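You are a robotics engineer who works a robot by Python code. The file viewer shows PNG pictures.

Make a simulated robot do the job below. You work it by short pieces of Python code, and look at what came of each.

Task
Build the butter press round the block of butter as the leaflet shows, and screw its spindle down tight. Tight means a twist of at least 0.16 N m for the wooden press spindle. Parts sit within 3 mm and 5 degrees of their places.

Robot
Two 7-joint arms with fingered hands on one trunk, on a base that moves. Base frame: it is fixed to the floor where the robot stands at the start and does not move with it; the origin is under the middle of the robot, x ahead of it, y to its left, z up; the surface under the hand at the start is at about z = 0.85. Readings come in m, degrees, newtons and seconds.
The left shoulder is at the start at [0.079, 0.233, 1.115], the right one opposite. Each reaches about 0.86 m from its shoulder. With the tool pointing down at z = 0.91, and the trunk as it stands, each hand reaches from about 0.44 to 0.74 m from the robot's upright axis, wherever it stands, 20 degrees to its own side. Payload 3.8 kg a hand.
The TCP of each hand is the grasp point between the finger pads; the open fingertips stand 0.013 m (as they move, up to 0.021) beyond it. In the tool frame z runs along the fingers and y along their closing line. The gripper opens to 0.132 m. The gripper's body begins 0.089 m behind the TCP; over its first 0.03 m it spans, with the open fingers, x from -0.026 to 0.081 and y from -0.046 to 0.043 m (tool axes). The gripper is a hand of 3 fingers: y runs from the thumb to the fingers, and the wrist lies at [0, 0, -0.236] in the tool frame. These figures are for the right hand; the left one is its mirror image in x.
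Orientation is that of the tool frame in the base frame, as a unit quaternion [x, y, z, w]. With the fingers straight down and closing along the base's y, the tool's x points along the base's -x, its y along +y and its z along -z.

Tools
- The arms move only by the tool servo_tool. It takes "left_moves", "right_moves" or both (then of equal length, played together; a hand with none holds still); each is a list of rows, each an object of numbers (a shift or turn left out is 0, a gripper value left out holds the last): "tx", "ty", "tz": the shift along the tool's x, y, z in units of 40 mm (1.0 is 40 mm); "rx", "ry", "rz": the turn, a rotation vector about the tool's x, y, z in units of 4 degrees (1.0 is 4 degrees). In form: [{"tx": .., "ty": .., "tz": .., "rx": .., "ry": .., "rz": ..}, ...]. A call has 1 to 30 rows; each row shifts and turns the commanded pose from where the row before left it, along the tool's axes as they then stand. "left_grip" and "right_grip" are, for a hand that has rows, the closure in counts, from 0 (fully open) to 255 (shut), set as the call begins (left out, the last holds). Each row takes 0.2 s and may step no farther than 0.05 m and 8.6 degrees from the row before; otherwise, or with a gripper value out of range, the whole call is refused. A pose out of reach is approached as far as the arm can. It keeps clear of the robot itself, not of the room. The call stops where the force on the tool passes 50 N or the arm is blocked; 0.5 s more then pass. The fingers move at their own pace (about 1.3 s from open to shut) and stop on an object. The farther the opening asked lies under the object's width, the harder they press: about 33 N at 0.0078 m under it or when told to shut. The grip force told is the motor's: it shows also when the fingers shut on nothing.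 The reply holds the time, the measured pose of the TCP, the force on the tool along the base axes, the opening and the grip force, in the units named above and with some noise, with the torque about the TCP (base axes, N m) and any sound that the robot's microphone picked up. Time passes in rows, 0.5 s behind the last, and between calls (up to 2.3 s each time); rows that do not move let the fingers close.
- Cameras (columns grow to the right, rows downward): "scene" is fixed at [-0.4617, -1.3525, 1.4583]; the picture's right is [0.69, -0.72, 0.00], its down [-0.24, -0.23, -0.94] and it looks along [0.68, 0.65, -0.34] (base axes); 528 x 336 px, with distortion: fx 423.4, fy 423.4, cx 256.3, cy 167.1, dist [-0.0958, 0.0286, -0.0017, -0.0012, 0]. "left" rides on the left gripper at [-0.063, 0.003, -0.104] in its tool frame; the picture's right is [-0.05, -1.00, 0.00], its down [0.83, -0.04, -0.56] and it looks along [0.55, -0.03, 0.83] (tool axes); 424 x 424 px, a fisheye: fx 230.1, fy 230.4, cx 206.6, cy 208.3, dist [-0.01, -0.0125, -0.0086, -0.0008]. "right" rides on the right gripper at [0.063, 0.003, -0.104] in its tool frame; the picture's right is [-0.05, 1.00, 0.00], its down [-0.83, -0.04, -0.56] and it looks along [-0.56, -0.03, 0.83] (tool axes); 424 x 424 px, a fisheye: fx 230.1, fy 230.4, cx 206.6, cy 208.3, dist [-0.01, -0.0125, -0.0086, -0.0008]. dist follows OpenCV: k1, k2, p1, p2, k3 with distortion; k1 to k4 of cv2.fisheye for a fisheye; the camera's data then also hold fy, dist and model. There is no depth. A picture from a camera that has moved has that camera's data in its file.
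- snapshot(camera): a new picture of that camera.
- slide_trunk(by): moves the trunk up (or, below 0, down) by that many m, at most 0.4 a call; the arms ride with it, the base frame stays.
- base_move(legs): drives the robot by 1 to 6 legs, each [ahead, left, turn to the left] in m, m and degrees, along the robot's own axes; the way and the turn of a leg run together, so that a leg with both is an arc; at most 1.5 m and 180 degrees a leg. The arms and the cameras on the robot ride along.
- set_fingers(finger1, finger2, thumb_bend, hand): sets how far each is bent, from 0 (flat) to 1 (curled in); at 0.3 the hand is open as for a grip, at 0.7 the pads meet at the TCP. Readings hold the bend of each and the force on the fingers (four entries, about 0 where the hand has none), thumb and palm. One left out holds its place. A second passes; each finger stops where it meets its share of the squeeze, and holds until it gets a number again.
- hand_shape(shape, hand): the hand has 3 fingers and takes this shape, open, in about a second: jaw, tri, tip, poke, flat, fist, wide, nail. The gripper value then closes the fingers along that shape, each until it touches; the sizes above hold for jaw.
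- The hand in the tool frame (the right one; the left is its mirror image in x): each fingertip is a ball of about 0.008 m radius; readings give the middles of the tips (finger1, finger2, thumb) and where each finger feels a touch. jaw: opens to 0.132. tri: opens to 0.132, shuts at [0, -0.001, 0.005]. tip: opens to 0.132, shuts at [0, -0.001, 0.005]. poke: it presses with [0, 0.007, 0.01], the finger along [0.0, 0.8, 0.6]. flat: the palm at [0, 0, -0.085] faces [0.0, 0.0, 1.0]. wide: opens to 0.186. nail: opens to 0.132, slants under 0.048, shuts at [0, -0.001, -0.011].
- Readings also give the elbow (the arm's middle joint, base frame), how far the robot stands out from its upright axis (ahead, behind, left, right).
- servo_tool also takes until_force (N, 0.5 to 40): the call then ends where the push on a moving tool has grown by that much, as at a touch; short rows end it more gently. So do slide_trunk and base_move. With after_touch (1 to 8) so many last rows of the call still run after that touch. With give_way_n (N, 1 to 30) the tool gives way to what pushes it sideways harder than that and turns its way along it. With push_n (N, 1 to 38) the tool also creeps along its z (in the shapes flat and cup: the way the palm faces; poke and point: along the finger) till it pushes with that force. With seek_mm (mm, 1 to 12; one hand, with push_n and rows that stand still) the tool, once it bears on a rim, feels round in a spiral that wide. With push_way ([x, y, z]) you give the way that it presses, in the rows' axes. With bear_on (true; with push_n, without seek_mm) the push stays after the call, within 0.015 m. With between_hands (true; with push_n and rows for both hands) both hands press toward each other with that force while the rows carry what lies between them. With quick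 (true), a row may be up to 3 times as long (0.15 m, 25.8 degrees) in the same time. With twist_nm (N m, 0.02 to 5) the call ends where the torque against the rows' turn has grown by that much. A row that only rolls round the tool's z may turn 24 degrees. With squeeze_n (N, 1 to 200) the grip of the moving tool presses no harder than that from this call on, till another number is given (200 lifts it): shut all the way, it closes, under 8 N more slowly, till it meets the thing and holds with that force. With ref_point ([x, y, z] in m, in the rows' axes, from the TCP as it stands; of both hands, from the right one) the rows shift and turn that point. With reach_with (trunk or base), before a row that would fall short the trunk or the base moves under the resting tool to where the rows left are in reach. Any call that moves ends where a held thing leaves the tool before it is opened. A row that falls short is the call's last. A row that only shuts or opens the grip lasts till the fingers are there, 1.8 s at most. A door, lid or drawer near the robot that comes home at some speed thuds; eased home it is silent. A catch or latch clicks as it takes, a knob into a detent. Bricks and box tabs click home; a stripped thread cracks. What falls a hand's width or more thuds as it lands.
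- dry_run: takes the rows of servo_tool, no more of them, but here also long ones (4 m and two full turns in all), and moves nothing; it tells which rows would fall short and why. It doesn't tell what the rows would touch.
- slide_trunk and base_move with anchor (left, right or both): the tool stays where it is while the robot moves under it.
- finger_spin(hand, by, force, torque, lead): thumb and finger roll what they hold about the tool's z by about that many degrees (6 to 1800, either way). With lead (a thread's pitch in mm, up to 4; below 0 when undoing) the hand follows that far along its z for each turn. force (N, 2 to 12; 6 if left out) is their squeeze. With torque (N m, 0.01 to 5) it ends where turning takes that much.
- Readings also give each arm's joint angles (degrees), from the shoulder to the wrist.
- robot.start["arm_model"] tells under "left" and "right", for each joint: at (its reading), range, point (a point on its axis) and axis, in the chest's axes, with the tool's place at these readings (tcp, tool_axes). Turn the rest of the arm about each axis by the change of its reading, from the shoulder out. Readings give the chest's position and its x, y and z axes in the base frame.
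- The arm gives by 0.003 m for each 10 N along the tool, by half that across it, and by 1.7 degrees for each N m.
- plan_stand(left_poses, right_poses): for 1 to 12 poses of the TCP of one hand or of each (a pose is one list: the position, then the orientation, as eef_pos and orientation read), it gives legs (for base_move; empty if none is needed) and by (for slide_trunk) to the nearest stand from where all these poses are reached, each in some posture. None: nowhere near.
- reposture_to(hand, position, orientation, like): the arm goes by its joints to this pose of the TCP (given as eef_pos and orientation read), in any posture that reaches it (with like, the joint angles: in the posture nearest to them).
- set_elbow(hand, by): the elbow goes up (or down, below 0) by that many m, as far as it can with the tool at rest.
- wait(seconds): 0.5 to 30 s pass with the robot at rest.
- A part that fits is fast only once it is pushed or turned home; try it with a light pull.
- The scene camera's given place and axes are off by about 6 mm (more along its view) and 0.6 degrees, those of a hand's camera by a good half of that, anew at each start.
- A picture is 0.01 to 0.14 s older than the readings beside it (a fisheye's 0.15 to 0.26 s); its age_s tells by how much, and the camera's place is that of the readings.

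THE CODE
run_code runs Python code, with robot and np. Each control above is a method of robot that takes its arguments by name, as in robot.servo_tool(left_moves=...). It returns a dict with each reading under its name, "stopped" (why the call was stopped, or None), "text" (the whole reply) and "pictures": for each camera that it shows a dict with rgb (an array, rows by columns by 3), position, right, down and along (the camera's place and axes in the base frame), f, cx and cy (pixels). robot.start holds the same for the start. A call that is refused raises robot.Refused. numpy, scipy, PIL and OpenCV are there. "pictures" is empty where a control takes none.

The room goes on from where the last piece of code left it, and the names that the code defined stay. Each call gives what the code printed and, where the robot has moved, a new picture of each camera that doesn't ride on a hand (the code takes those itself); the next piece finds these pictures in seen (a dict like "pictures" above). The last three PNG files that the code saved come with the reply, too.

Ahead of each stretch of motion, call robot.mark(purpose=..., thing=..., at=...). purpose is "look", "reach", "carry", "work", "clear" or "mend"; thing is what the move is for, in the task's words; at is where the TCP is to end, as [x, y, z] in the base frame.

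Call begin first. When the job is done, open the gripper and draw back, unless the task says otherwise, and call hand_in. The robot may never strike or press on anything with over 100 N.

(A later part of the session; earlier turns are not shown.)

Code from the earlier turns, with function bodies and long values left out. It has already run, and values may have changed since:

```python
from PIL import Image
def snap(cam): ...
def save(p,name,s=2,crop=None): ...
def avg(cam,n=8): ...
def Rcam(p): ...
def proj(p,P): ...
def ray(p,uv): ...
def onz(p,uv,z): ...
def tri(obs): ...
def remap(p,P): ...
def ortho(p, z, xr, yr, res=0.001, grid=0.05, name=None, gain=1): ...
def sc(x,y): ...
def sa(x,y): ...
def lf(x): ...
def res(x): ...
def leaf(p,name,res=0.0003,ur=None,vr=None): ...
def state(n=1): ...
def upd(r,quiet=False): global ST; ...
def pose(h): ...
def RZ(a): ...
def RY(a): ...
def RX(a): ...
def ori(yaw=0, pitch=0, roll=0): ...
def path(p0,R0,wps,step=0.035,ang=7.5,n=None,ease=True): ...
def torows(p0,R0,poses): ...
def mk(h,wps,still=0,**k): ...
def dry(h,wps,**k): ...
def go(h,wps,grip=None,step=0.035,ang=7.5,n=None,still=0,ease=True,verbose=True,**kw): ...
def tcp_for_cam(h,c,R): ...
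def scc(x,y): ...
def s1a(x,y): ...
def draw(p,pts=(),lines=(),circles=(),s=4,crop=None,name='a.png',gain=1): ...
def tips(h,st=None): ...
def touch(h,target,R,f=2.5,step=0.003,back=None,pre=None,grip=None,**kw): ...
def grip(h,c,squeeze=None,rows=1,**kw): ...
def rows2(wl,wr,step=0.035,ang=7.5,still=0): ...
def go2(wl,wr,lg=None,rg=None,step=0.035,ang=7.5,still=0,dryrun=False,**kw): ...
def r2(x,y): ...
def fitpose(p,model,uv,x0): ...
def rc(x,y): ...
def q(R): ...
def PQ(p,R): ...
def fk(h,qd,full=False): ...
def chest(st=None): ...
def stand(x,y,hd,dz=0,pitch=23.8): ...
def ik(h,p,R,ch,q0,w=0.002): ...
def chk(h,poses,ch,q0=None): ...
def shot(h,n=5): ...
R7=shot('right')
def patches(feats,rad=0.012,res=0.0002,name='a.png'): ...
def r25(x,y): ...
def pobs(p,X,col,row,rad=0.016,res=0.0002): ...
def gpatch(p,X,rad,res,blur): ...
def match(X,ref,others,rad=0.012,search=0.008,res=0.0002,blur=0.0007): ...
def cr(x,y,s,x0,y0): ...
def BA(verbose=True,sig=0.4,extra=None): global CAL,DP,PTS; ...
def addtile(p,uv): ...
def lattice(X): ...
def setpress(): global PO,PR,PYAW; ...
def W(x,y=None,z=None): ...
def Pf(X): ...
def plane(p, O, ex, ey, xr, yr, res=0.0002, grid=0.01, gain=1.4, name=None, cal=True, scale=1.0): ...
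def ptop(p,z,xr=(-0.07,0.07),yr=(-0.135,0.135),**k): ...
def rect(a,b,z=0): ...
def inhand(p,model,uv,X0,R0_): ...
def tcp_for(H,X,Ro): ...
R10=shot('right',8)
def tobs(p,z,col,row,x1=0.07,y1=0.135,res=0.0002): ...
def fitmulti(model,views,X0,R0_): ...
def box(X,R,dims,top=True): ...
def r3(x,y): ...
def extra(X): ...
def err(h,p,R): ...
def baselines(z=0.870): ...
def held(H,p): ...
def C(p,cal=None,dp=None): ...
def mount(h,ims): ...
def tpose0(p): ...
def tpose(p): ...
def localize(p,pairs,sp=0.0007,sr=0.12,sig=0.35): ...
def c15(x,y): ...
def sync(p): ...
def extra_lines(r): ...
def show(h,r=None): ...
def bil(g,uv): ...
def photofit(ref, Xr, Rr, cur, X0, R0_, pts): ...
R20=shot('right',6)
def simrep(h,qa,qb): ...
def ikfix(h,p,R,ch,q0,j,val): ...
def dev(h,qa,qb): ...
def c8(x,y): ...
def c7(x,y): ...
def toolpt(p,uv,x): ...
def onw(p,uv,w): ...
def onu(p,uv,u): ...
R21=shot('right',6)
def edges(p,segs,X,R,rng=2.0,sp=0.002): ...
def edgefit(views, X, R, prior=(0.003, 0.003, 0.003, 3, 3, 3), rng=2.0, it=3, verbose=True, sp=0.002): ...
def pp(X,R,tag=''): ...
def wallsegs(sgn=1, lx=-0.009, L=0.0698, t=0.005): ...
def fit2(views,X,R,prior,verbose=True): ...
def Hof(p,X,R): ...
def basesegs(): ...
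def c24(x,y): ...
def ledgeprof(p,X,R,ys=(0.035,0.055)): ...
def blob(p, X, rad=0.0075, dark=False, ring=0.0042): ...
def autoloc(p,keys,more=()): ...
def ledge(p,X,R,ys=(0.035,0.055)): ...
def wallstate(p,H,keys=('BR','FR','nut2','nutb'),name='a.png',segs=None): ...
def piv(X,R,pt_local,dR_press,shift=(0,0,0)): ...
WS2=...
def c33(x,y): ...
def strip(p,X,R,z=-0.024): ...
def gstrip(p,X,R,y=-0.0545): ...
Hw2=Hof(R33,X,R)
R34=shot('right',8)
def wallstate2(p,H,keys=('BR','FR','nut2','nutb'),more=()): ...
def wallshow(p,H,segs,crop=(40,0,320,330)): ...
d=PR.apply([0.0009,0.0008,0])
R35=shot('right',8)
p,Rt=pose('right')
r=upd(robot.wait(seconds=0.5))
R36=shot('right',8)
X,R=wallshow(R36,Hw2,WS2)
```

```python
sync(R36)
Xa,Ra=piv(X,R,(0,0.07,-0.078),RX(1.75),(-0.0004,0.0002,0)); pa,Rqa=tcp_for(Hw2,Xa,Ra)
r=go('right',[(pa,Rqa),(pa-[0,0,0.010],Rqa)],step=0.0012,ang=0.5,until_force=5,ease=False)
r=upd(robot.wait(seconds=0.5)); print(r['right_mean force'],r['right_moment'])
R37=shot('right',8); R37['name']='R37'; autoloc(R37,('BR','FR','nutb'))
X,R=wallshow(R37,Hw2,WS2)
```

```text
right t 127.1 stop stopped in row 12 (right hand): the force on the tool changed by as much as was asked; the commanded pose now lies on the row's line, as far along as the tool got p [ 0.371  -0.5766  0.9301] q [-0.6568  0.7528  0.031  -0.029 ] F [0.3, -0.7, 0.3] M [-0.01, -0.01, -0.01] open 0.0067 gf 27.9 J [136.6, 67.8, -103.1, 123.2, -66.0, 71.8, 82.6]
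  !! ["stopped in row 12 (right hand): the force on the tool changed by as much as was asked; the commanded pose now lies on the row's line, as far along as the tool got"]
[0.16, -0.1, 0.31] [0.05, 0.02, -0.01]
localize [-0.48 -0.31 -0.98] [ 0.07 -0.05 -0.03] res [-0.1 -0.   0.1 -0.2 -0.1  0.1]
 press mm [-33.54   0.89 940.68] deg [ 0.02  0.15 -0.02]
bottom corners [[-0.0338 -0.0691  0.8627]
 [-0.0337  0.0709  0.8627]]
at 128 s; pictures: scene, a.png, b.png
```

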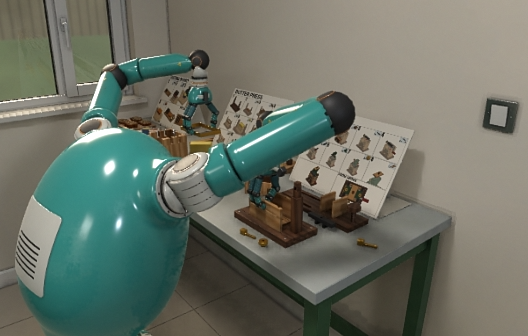

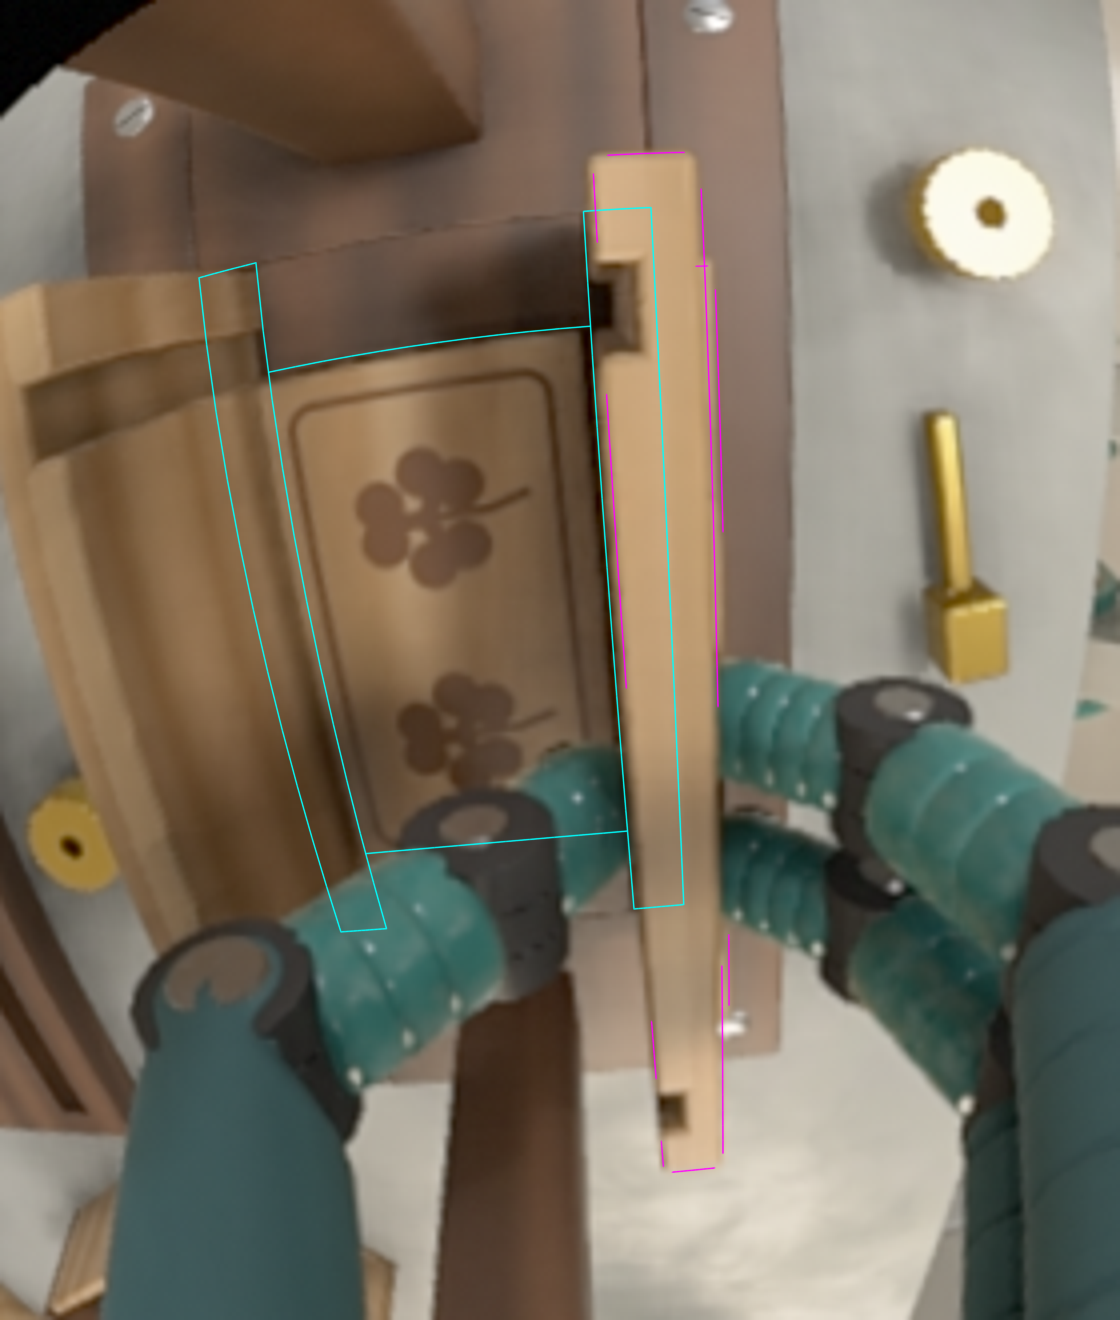

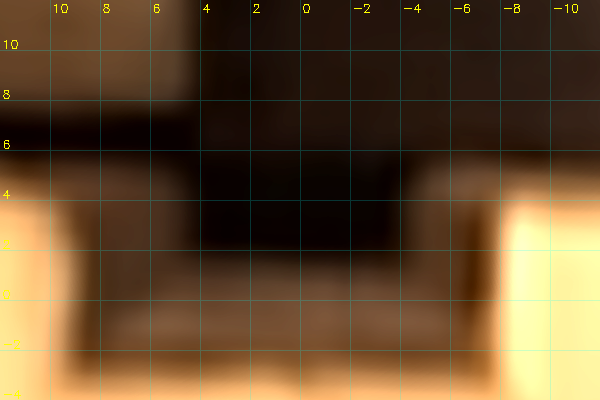

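```python
T=lambda *o: (lambda X,e:(np.round(Pf(X)*1e3,1),np.round(e,1)))(*tri([(C(p),uv) for p,uv in o]))
# left short wall (nearer the long walls): top corners on its left face
print('A near-left',T((R10,c8(388,622)),(R7,c7(458,817)),(R21,rc(528,770)),(R20,rc(539,632))))
print('A far-left',T((R10,c8(133,712)),(R7,c7(205,896)),(R21,rc(711,755))))
print('B near-left',T((R10,c8(349,247)),(R7,c7(414,520)),(R21,rc(531,833)),(R20,rc(539,707))))
print('B far-left',T((R10,c8(97,391)),(R7,c7(160,634)),(R21,rc(687,821)),(R20,rc(673,702))))
a=ptop(R10,0.92,xr=(0.13,0.24),yr=(-0.20,-0.02),res=0.00015,grid=0.01); b=ptop(R21,0.92,xr=(0.13,0.24),yr=(-0.20,-0.02),res=0.00015,grid=0.01)
Image.fromarray(np.vstack([a,b])).save('a.png')
```

```text
A near-left (array([153.8, -40.9, 917.7]), array([0.5, 0.7, 0.9, 1. ]))
A far-left (array([216.1, -40.6, 917.4]), array([0.4, 0.4, 0.2]))
B near-left (array([153.1, -90.5, 917.7]), array([0.5, 0.8, 1.1, 1. ]))
B far-left (array([216.1, -90.8, 918.1]), array([0.5, 1. , 1. , 1.9]))
at 128 s; pictures: a.png
```

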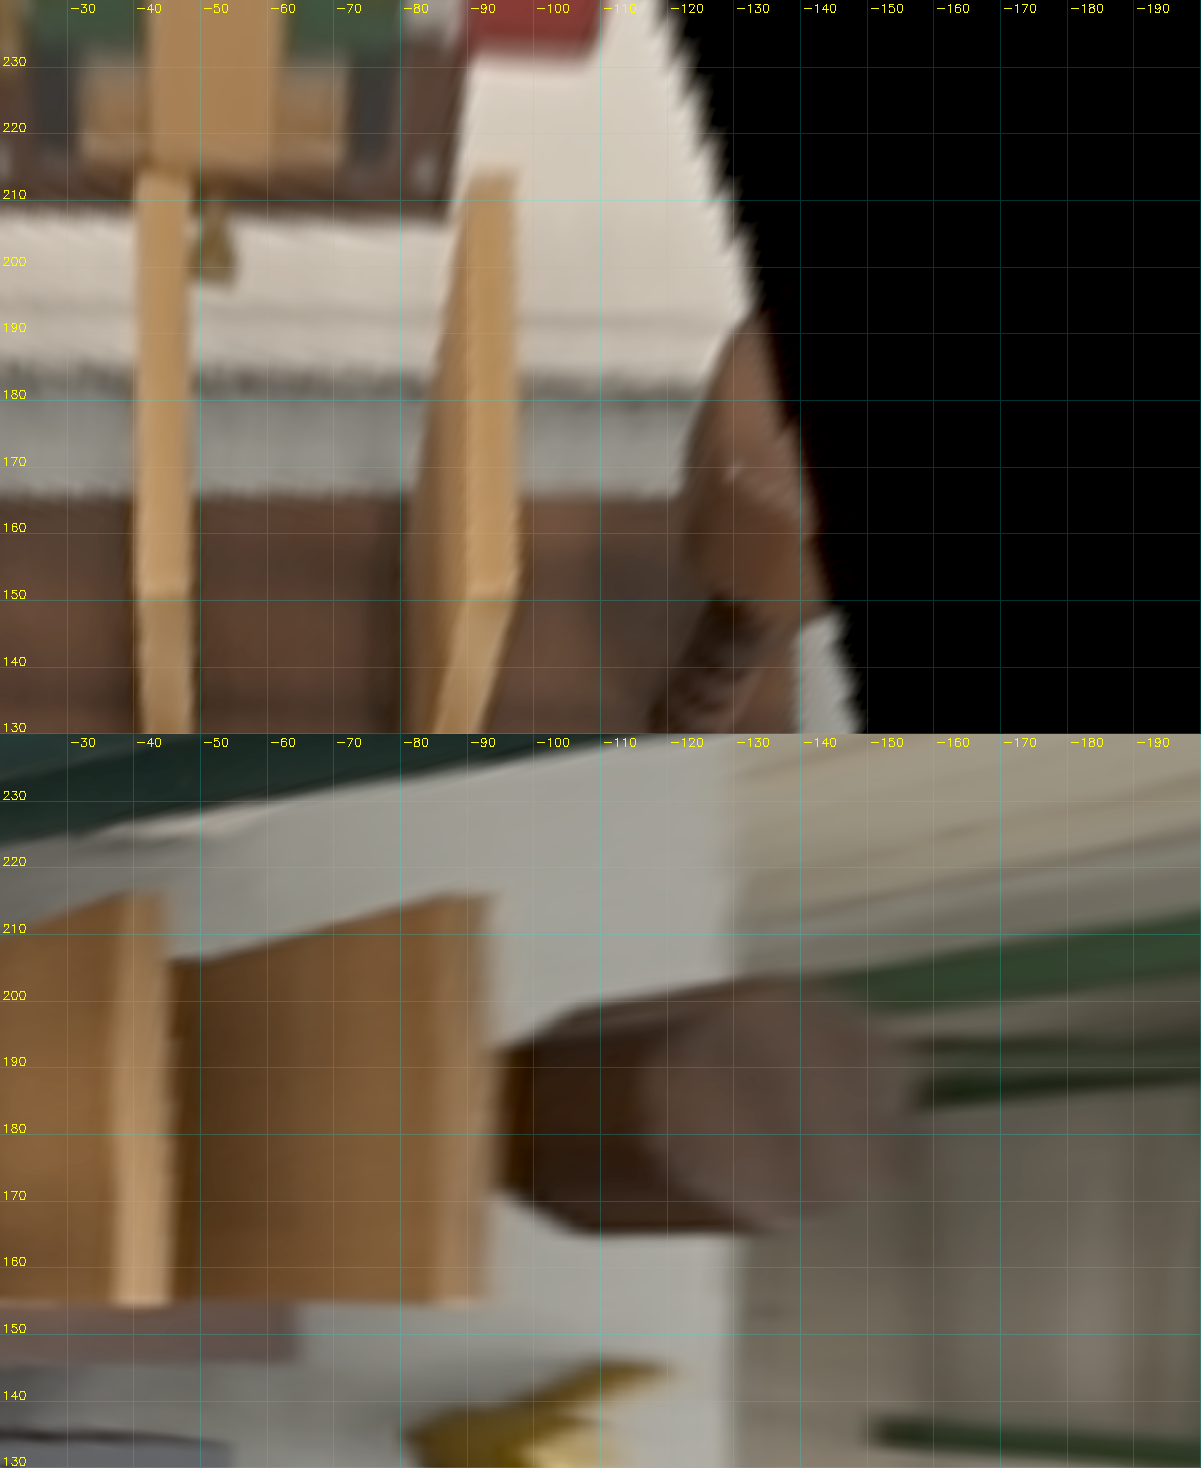

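```python
p,Rt=pose('right')
robot.mark(purpose='clear',thing='second long wall',at=[float(v) for v in p+[0,0,0.035]])
r=upd(robot.servo_tool(right_moves=[{'tz':0.0},{'tz':0.0}],right_grip=200)); show('right',r)
robot.mark(purpose='reach',thing='first short wall',at=[float(v) for v in W(0.185,-0.04,0.915)])
Rs=PR*ori(90-8.6)
r=go('right',[(p+[0,0,0.032],Rt),(W(0.04,0.005,0.99),PR*ori(88)),(W(0.185,-0.039,0.975),Rs)],step=0.032)
r=upd(robot.hand_shape(shape='tip',hand='right')); show('right',r); print(r['right_fingertips'],r['right_bend'],r['right_shape'])
R38=shot('right',6); R38['name']='R38'; save(R38,'a.png',2.5)
```

```text
right t 128.9 stop None p [ 0.3712 -0.5766  0.9301] q [-0.6568  0.7528  0.031  -0.029 ] F [-0.3, 0.9, -0.1] M [0.02, -0.01, -0.02] open 0.03 gf 0.1 J [136.6, 67.8, -103.1, 123.1, -66.0, 71.8, 82.6]
right t 131.4 stop None p [ 0.5775 -0.6563  0.9742] q [-0.5989  0.8008 -0.001   0.    ] F [0.7, 0.4, -0.2] M [-0.01, 0.03, 0.03] open 0.0301 gf 0.0 J [130.4, 60.3, -101.3, 75.8, -65.6, 83.8, 54.7]
right t 132.3 stop None p [ 0.5775 -0.656   0.9744] q [-0.5989  0.8008 -0.002   0.002 ] F [0.5, -0.2, -0.1] M [0.02, 0.03, 0.04] open 0.1314 gf 0.0 J [130.5, 60.3, -101.3, 75.9, -65.7, 83.7, 54.8]
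[[0.012, 0.0719, 0.0051], [-0.0119, 0.0718, 0.0057], [-0.0001, -0.0743, 0.0049]] [0.31, 0.31, 0.31] tip
at 132 s; pictures: scene, a.png
```

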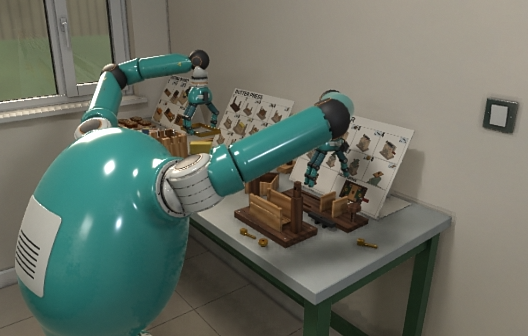

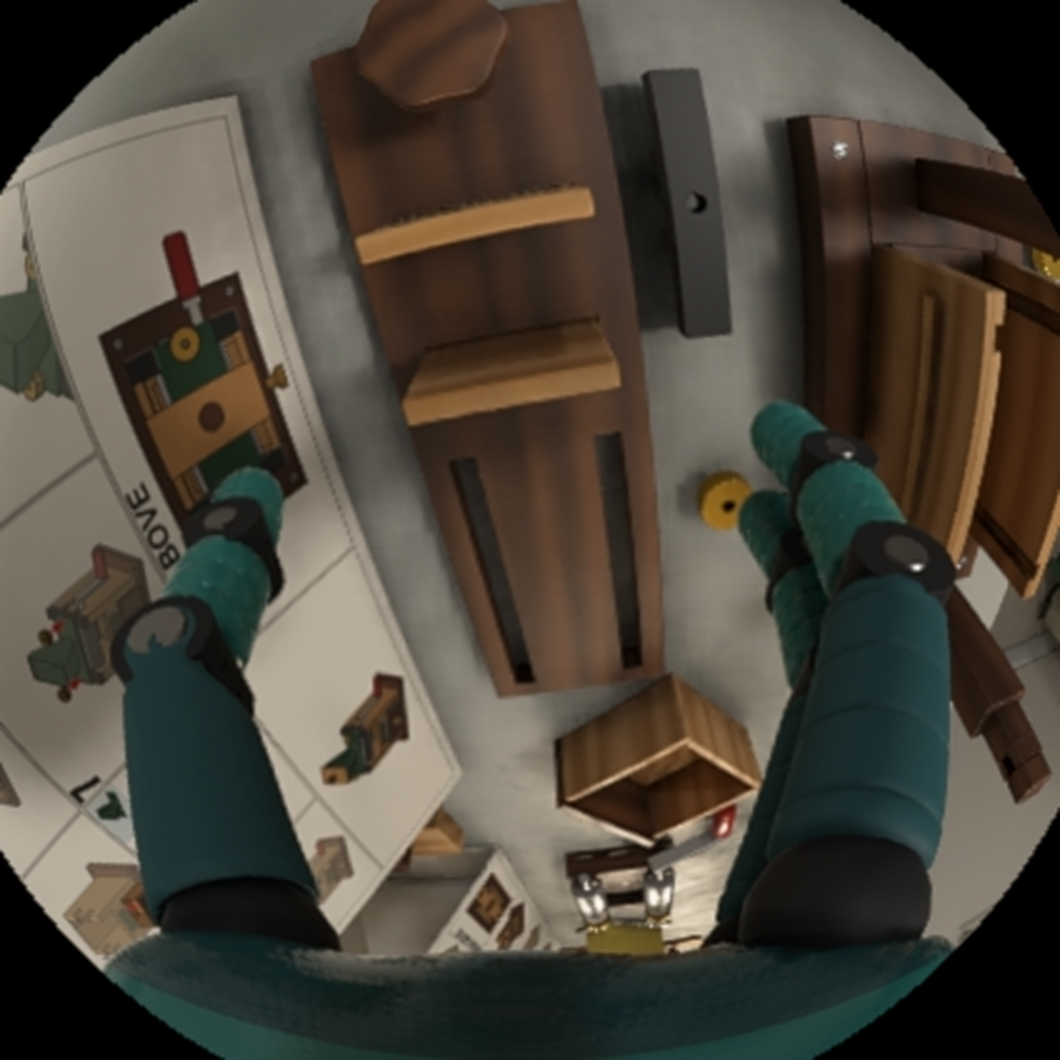

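```python
Rs=PR*ori(90-8.85)
r=go('right',[(W(0.1859,-0.0389,0.942),Rs)],grip=100,step=0.012,still=4); print(r['right_fingertips'],r['right_bend'])
R39=shot('right',6); R39['name']='R39'
def swsegs(W_=0.0315,t=0.0039,H=None):
    S=[((-0.024,t,0),(0.024,t,0)),((-0.024,-t,0),(0.024,-t,0)),((W_,-0.0025,0),(W_,0.0025,0)),((-W_,-0.0025,0),(-W_,0.0025,0))]
    return S
ptop(R39,0.918,xr=(0.13,0.24),yr=(-0.17,0.0),res=0.000125,grid=0.01,name='a.png'); print(Pf(tips('right',R39['st'])))
```

```text
right t 134.2 stop None p [ 0.5808 -0.6539  0.9423] q [-0.596  0.803  0.004  0.002] F [0.2, -0.5, -0.2] M [0.0, -0.01, -0.03] open 0.0783 gf 0.1 J [128.6, 59.4, -103.5, 76.5, -65.6, 79.6, 55.4]
[[0.0122, 0.0478, 0.0051], [-0.0124, 0.0466, 0.0049], [-0.0001, -0.0485, 0.004]] [0.46, 0.46, 0.46]
[[ 0.1367 -0.0427  0.9373]
 [ 0.1417 -0.0186  0.9377]
 [ 0.2338 -0.0454  0.9381]]
at 134 s; pictures: scene, a.png
```

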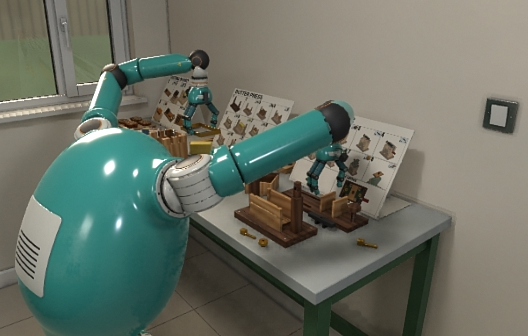

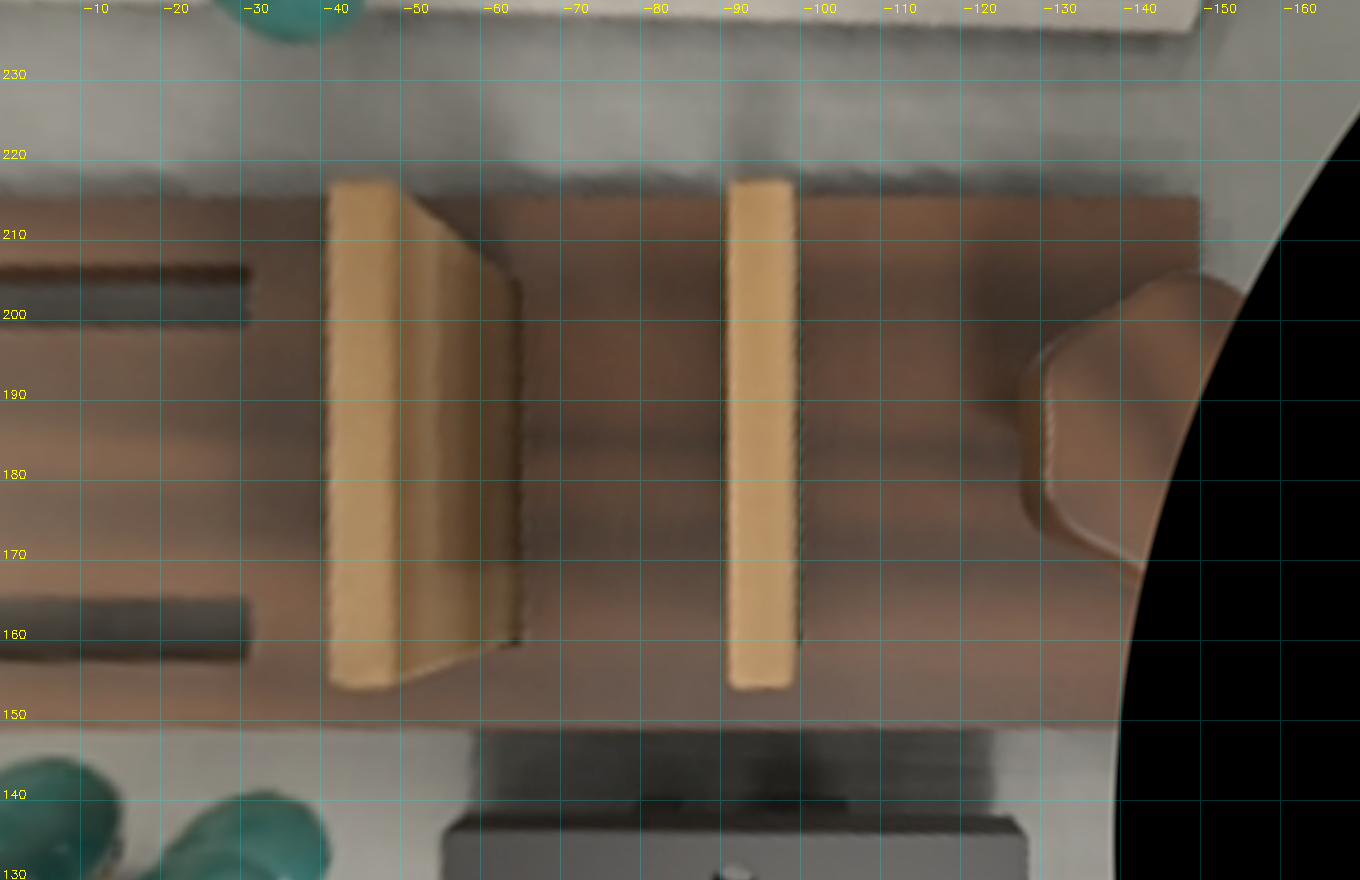

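```python
SW=swsegs(0.0317,0.004)
Xs,Rs_=edgefit([(R39,SW)],W(0.1858,-0.0452,0.918),PR,(0.002,0.002,0.0005,0.02,0.02,1)); pp(Xs,Rs_)
sync(R39)
pg=Xs+[0,0,-0.0025]-Rs.apply([0.006,-0.0005,0])
r=go('right',[(pg,Rs)],step=0.008,still=4,squeeze_n=20); err('right',pg,Rs)
R40=shot('right',6); R40['name']='R40'
Xs,Rs_=edgefit([(R40,SW[:2]+SW[2:])],Xs,PR,(0.002,0.002,0.0005,0.02,0.02,1),rng=3); pp(Xs,Rs_)
def tipsp(p,y=None):
    tp,tR=tpose(p); t=np.array(p['st'][p['h']+'_fingertips'])
    if y is not None: t[:,1]=np.sign(t[:,1])*y
    return tR.apply(t)+tp
print(Rs_.inv().apply(tipsp(R40)-Xs)); print(Rs_.inv().apply(tipsp(R40,0.0385)-Xs))
draw(C(R40),lines=box(Xs,Rs_,(0.0634,0.008,0.054)),circles=[(t,0.008) for t in tipsp(R40)],s=5,crop=(80,90,340,280),name='a.png',gain=1.3)
```

```text
edge res {0: (25, -0.1), 1: (25, 0.1), 2: (3, 0.2), 3: (3, -0.11)}
 press mm [185.76 -44.61 917.18] deg [-0.    0.    0.14]
right t 136.1 stop None p [ 0.5825 -0.6532  0.9158] q [-0.596  0.803 -0.001 -0.003] F [0.2, 0.2, -0.6] M [0.02, -0.01, 0.01] open 0.0793 gf 0.1 J [126.3, 58.5, -104.1, 76.9, -67.2, 77.2, 56.1]
  err mm (press axes) [1.2 1.5 1.1] deg [-0.32  0.16 -0.06]
  edge res {0: (25, 0.05), 1: (25, -0.02), 2: (3, 0.12), 3: (3, -0.04)}
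 press mm [183.85 -44.58 916.79] deg [ 0.    0.   -0.03]
[[-0.0472  0.0021 -0.0068]
 [-0.0437  0.026  -0.007 ]
 [ 0.0498 -0.0008 -0.006 ]]
[[-0.0381  0.0006 -0.0069]
 [-0.0343  0.0245 -0.007 ]
 [ 0.0399  0.0007 -0.006 ]]
at 136 s; pictures: scene, a.png
```

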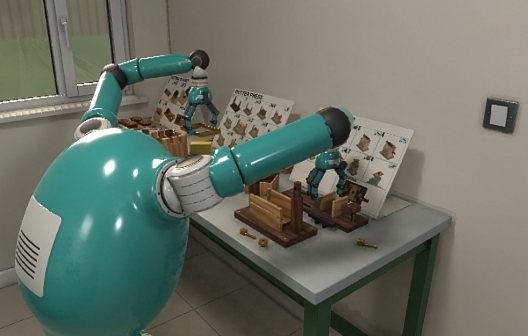

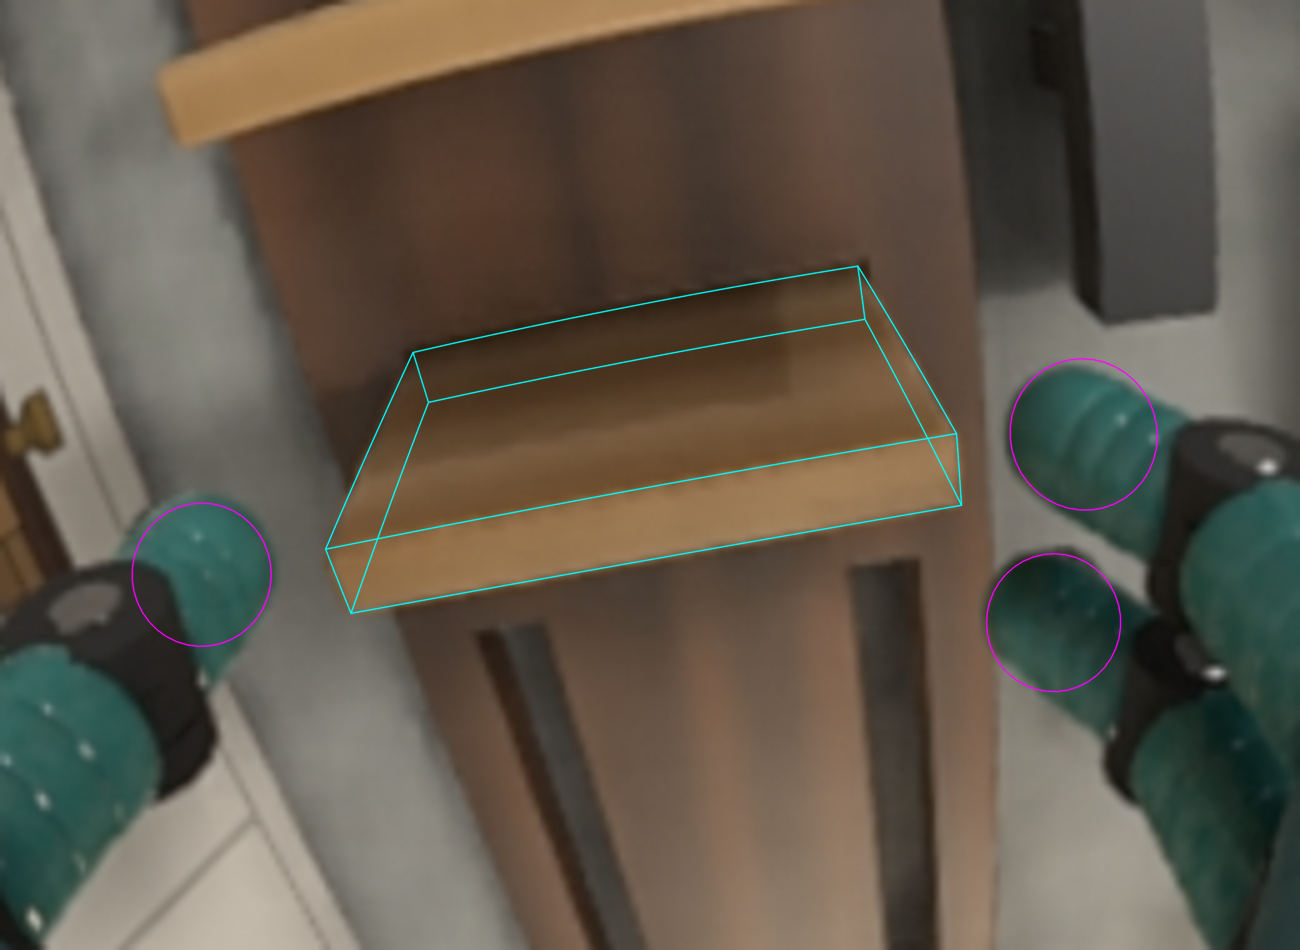

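```python
r=upd(robot.set_fingers(finger1=0.65,thumb_bend=0.65,hand='right')); show('right',r); print(r['right_fingertips'],r['right_bend'],r['right_finger forces'],r.get('right_touch'))
r=upd(robot.wait(seconds=0.5)); show('right',r); print(r['right_fingertips'],r['right_bend'],r['right_finger forces'],r.get('right_touch'),r['right_mean force'])
R41=shot('right',6); R41['name']='R41'
Xs,Rs_=edgefit([(R41,SW[:2])],Xs,PR,(0.0001,0.002,0.0002,0.02,0.02,1),rng=3); pp(Xs,Rs_)
draw(C(R41),lines=box(Xs,Rs_,(0.0634,0.008,0.054)),circles=[(t,0.008) for t in tipsp(R41)],s=5,crop=(80,90,340,280),name='a.png',gain=1.3); print(Rs_.inv().apply(tipsp(R41)-Xs))
```

```text
right t 137.4 stop None p [ 0.5845 -0.6538  0.9169] q [-0.596  0.803 -0.004  0.002] F [5.5, -1.2, 4.0] M [0.01, -0.11, 0.04] open 0.0602 gf 11.9 J [126.4, 58.5, -104.0, 76.7, -67.4, 77.1, 56.0]
[[0.0119, 0.0445, 0.0068], [-0.012, 0.048, 0.0051], [0.0003, -0.0302, 0.0053]] [0.48, 0.46, 0.59] [8.9, 0.1, 0.0, 0.0, 15.0, 0.0] [[0.0104, 0.0389, 0.0068], None, [0.0006, -0.024, 0.0057]]
right t 137.9 stop None p [ 0.5843 -0.6539  0.9171] q [-0.596  0.803 -0.004  0.002] F [5.4, -0.9, 4.4] M [-0.03, -0.11, 0.03] open 0.0602 gf 11.4 J [126.5, 58.6, -104.1, 76.8, -67.4, 77.0, 56.1]
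[[0.0119, 0.0445, 0.0068], [-0.012, 0.048, 0.0051], [0.0003, -0.0302, 0.0053]] [0.48, 0.46, 0.59] [8.8, 0.0, 0.1, 0.0, 15.0, 0.1] [[0.0111, 0.0394, 0.0073], None, [0.0013, -0.024, 0.0065]] [5.92, -0.87, 4.0]
  edge res {0: (25, 0.21), 1: (25, -0.2)}
 press mm [183.85 -42.4  916.9 ] deg [ 0.   -0.    2.62]
[[-0.0405  0.0011 -0.0057]
 [-0.0391  0.0252 -0.0041]
 [ 0.035  -0.0027 -0.0035]]
at 138 s; pictures: scene, a.png
```

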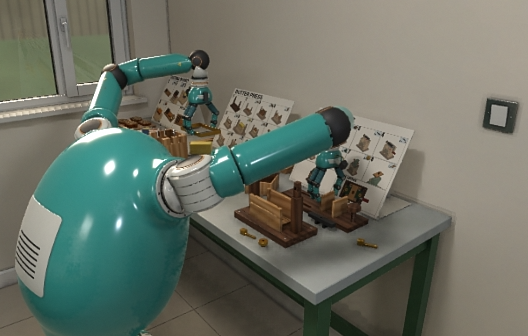

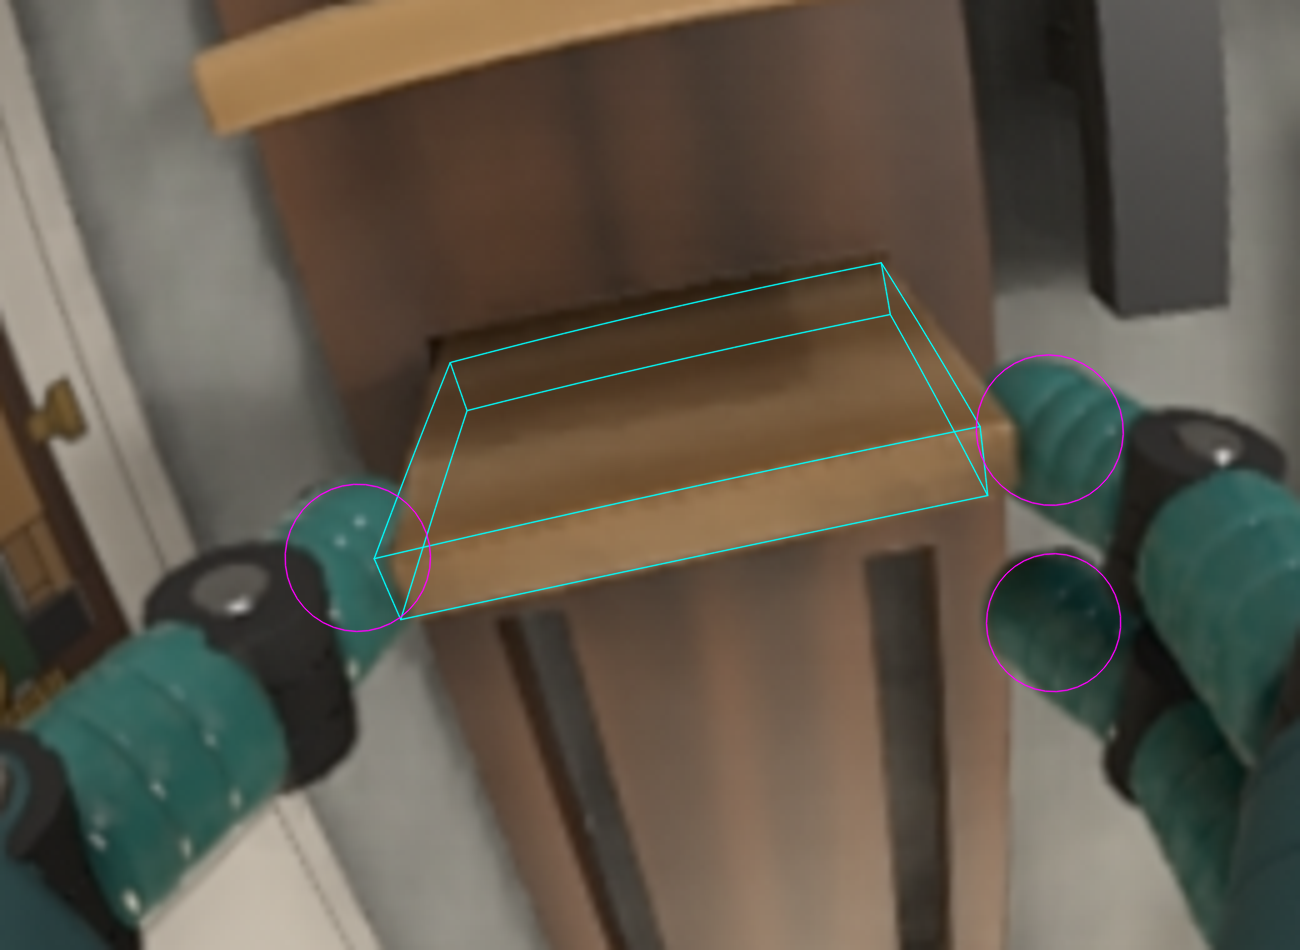

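```python
def fing(r,h='right'): print('  tips',r[h+'_fingertips'],'bend',r[h+'_bend'],'ff',r[h+'_finger forces'],'touch',r.get(h+'_touch'),'meanF',r.get(h+'_mean force'))
r=upd(robot.set_fingers(thumb_bend=0.535,hand='right')); show('right',r); fing(r)
r=upd(robot.wait(seconds=0.5)); fing(r)
R42=shot('right',6); R42['name']='R42'
Xs=W(0.1843,-0.0446,0.917); Rs_=PR
draw(C(R42),lines=box(Xs,Rs_,(0.0634,0.008,0.054)),circles=[(t,0.008) for t in tipsp(R42)],s=5,crop=(80,90,340,280),name='a.png',gain=1.3); print(Rs_.inv().apply(tipsp(R42)-Xs))
```

```text
right t 139.0 stop None p [ 0.5827 -0.6534  0.9152] q [-0.5949  0.8038 -0.002  -0.002 ] F [0.6, -0.2, 0.0] M [0.02, 0.0, 0.03] open 0.0675 gf 0.0 J [126.3, 58.6, -104.1, 77.0, -67.2, 77.2, 56.1]
  tips [[0.0117, 0.0429, 0.0075], [-0.012, 0.048, 0.0051], [-0.0003, -0.0385, 0.0048]] bend [0.48, 0.46, 0.53] ff [0.0, 0.0, 0.0, 0.0, 0.3, 0.0] touch [None, None, [0.0001, -0.0299, 0.0046]] meanF [1.42, -0.31, 1.22]
  tips [[0.0117, 0.0429, 0.0075], [-0.012, 0.048, 0.0051], [0.0003, -0.0358, 0.0034]] bend [0.48, 0.46, 0.53] ff [0.1, 0.0, 0.0, 0.0, 0.6, 0.0] touch [None, None, [0.001, -0.0277, 0.0043]] meanF [0.57, 0.09, 0.34]
[[-0.042   0.0008 -0.0084]
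 [-0.0433  0.025  -0.0061]
 [ 0.0375 -0.0003 -0.0043]]
at 140 s; pictures: scene, a.png
```

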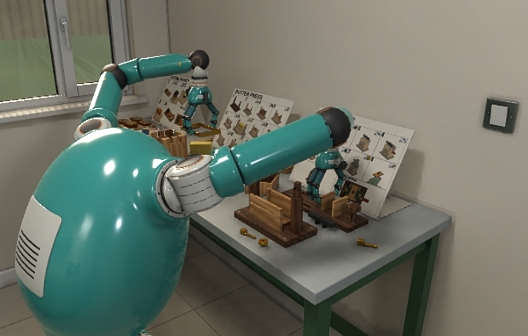

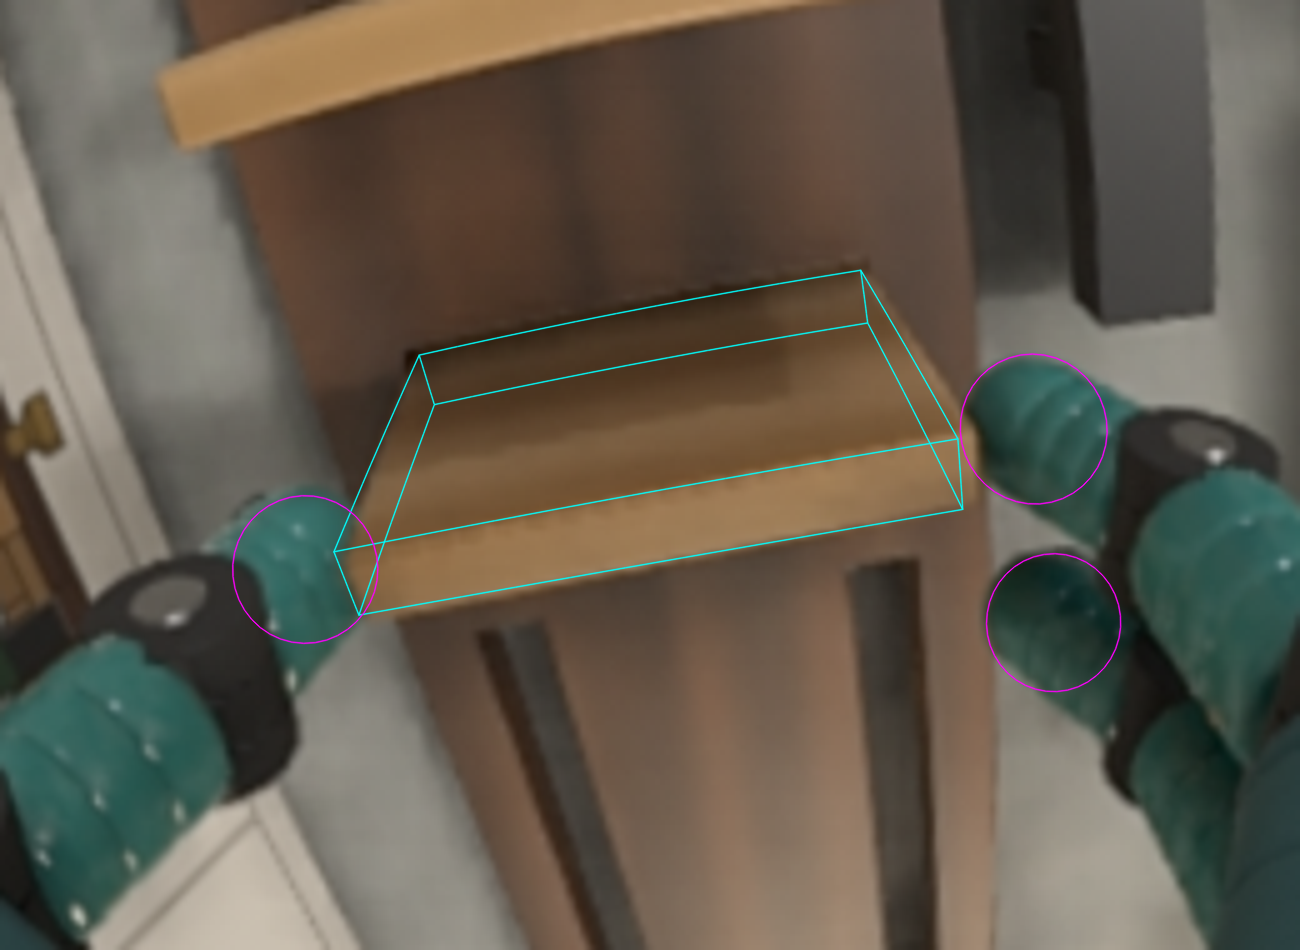

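```python
r=upd(robot.servo_tool(right_moves=[{'tz':0.0018/0.04}],squeeze_n=28)); show('right',r); fing(r)
r=upd(robot.set_fingers(finger1=0.62,hand='right')); show('right',r); fing(r)
r=upd(robot.wait(seconds=0.5)); fing(r)
R43=shot('right',6); R43['name']='R43'
draw(C(R43),lines=box(Xs,Rs_,(0.0634,0.008,0.054)),circles=[(t,0.008) for t in tipsp(R43)],s=5,crop=(80,90,340,280),name='a.png',gain=1.3); print(Rs_.inv().apply(tipsp(R43)-Xs))
```

```text
right t 140.2 stop None p [ 0.5832 -0.6564  0.9142] q [-0.5949  0.8038 -0.002  -0.002 ] F [-0.9, 0.6, 0.0] M [0.01, 0.0, -0.05] open 0.0674 gf 0.3 J [126.1, 58.7, -104.2, 77.0, -67.3, 77.0, 56.0]
  tips [[0.0117, 0.0429, 0.0075], [-0.012, 0.048, 0.0051], [0.0004, -0.0383, 0.0049]] bend [0.48, 0.46, 0.53] ff [0.0, 0.1, 0.0, 0.0, 0.1, 0.0] touch None meanF None
right t 141.4 stop None p [ 0.5829 -0.6562  0.914 ] q [-0.5949  0.8038  0.     -0.004 ] F [-1.0, 0.3, -0.2] M [-0.01, 0.07, -0.01] open 0.06 gf 12.3 J [126.0, 58.6, -104.1, 76.8, -67.1, 77.2, 55.9]
  tips [[0.013, 0.0359, 0.0071], [-0.012, 0.048, 0.0051], [0.0003, -0.0374, 0.003]] bend [0.52, 0.46, 0.52] ff [12.8, 0.0, 0.0, 0.0, 11.9, 0.0] touch [[0.0105, 0.0314, 0.0069], None, [0.0012, -0.0319, 0.0021]] meanF [-1.69, 0.11, 0.31]
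  tips [[0.0124, 0.0369, 0.0069], [-0.012, 0.048, 0.0051], [0.0001, -0.037, 0.0034]] bend [0.52, 0.46, 0.52] ff [13.0, 0.0, 0.0, 0.1, 11.9, 0.1] touch [[0.0114, 0.0314, 0.0072], None, [0.0008, -0.0308, 0.0023]] meanF [-1.06, 0.11, -0.01]
[[-0.0366 -0.0019 -0.0095]
 [-0.0437  0.024  -0.0078]
 [ 0.0383 -0.0014 -0.0062]]
at 142 s; pictures: scene, a.png
```

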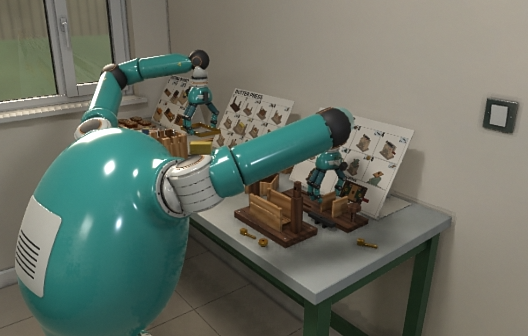

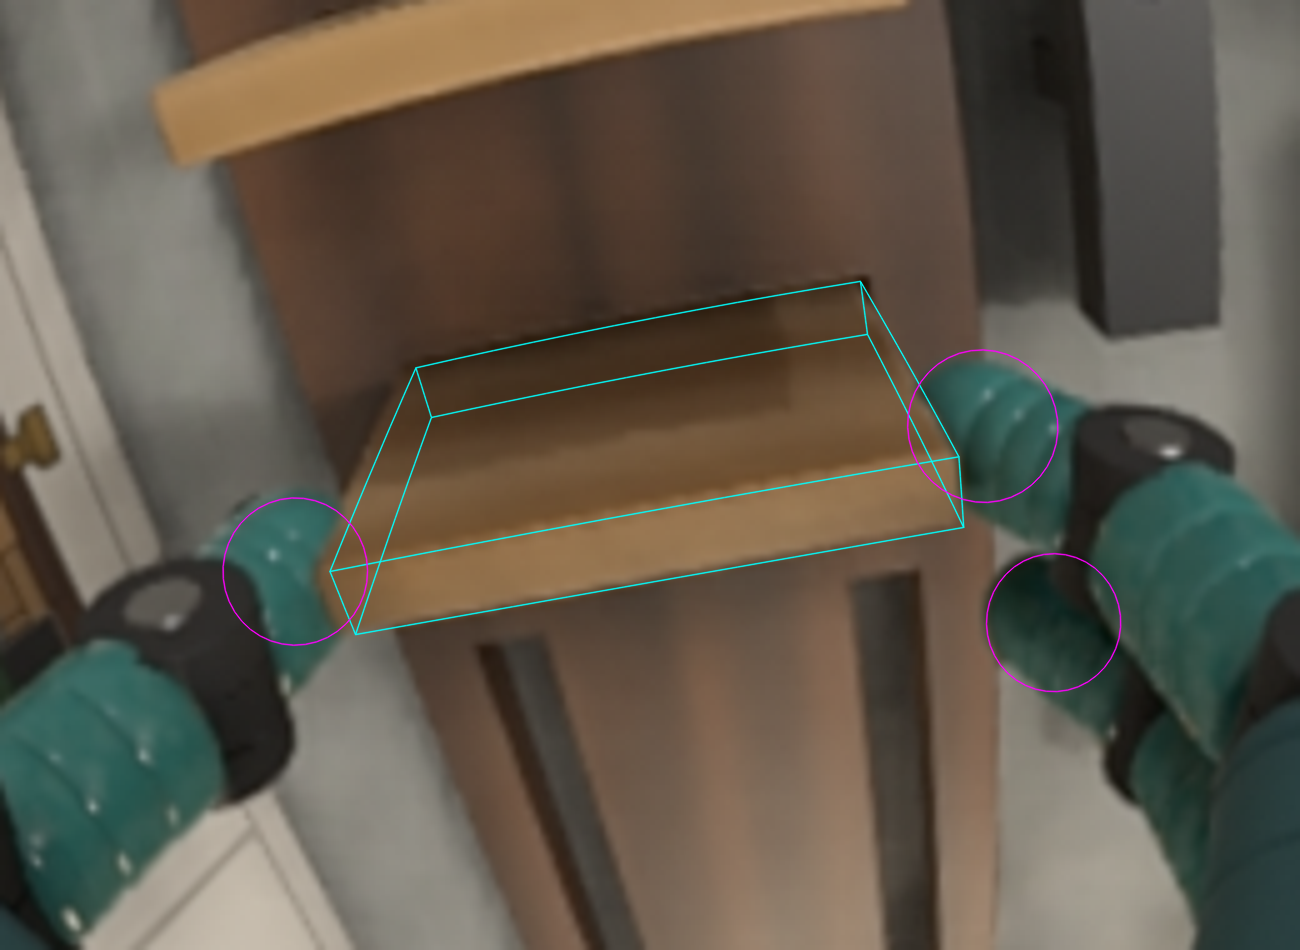

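```python
robot.mark(purpose='carry',thing='first short wall',at=[float(v) for v in W(0,0.06,0.955)])
p,Rt=pose('right')
r=go('right',[(p+[0,0,0.011],Rt)],step=0.004,still=5,until_force=6); fing(r)
R44=shot('right',8); R44['name']='R44'
Xs2=Xs+(tpose(R44)[0]-tpose(R43)[0])
draw(C(R44),lines=box(Xs2,Rs_,(0.0634,0.008,0.068)),circles=[(t,0.008) for t in tipsp(R44)],s=5,crop=(80,90,340,280),name='a.png',gain=1.5)
```

```text
right t 143.9 stop None p [ 0.5809 -0.6541  0.9243] q [-0.5949  0.8038 -0.001  -0.002 ] F [-0.2, 0.2, -0.7] M [-0.01, 0.03, -0.01] open 0.06 gf 12.4 J [127.0, 58.8, -103.7, 76.7, -66.8, 78.4, 55.9]
  tips [[0.0124, 0.0369, 0.0069], [-0.012, 0.048, 0.0051], [0.0001, -0.037, 0.0034]] bend [0.52, 0.46, 0.52] ff [12.6, 0.0, 0.0, 0.0, 12.2, 0.0] touch [[0.0112, 0.0327, 0.0075], None, [0.0011, -0.0313, 0.0026]] meanF [-0.9, 0.02, -0.4]
at 144 s; pictures: scene, a.png
```

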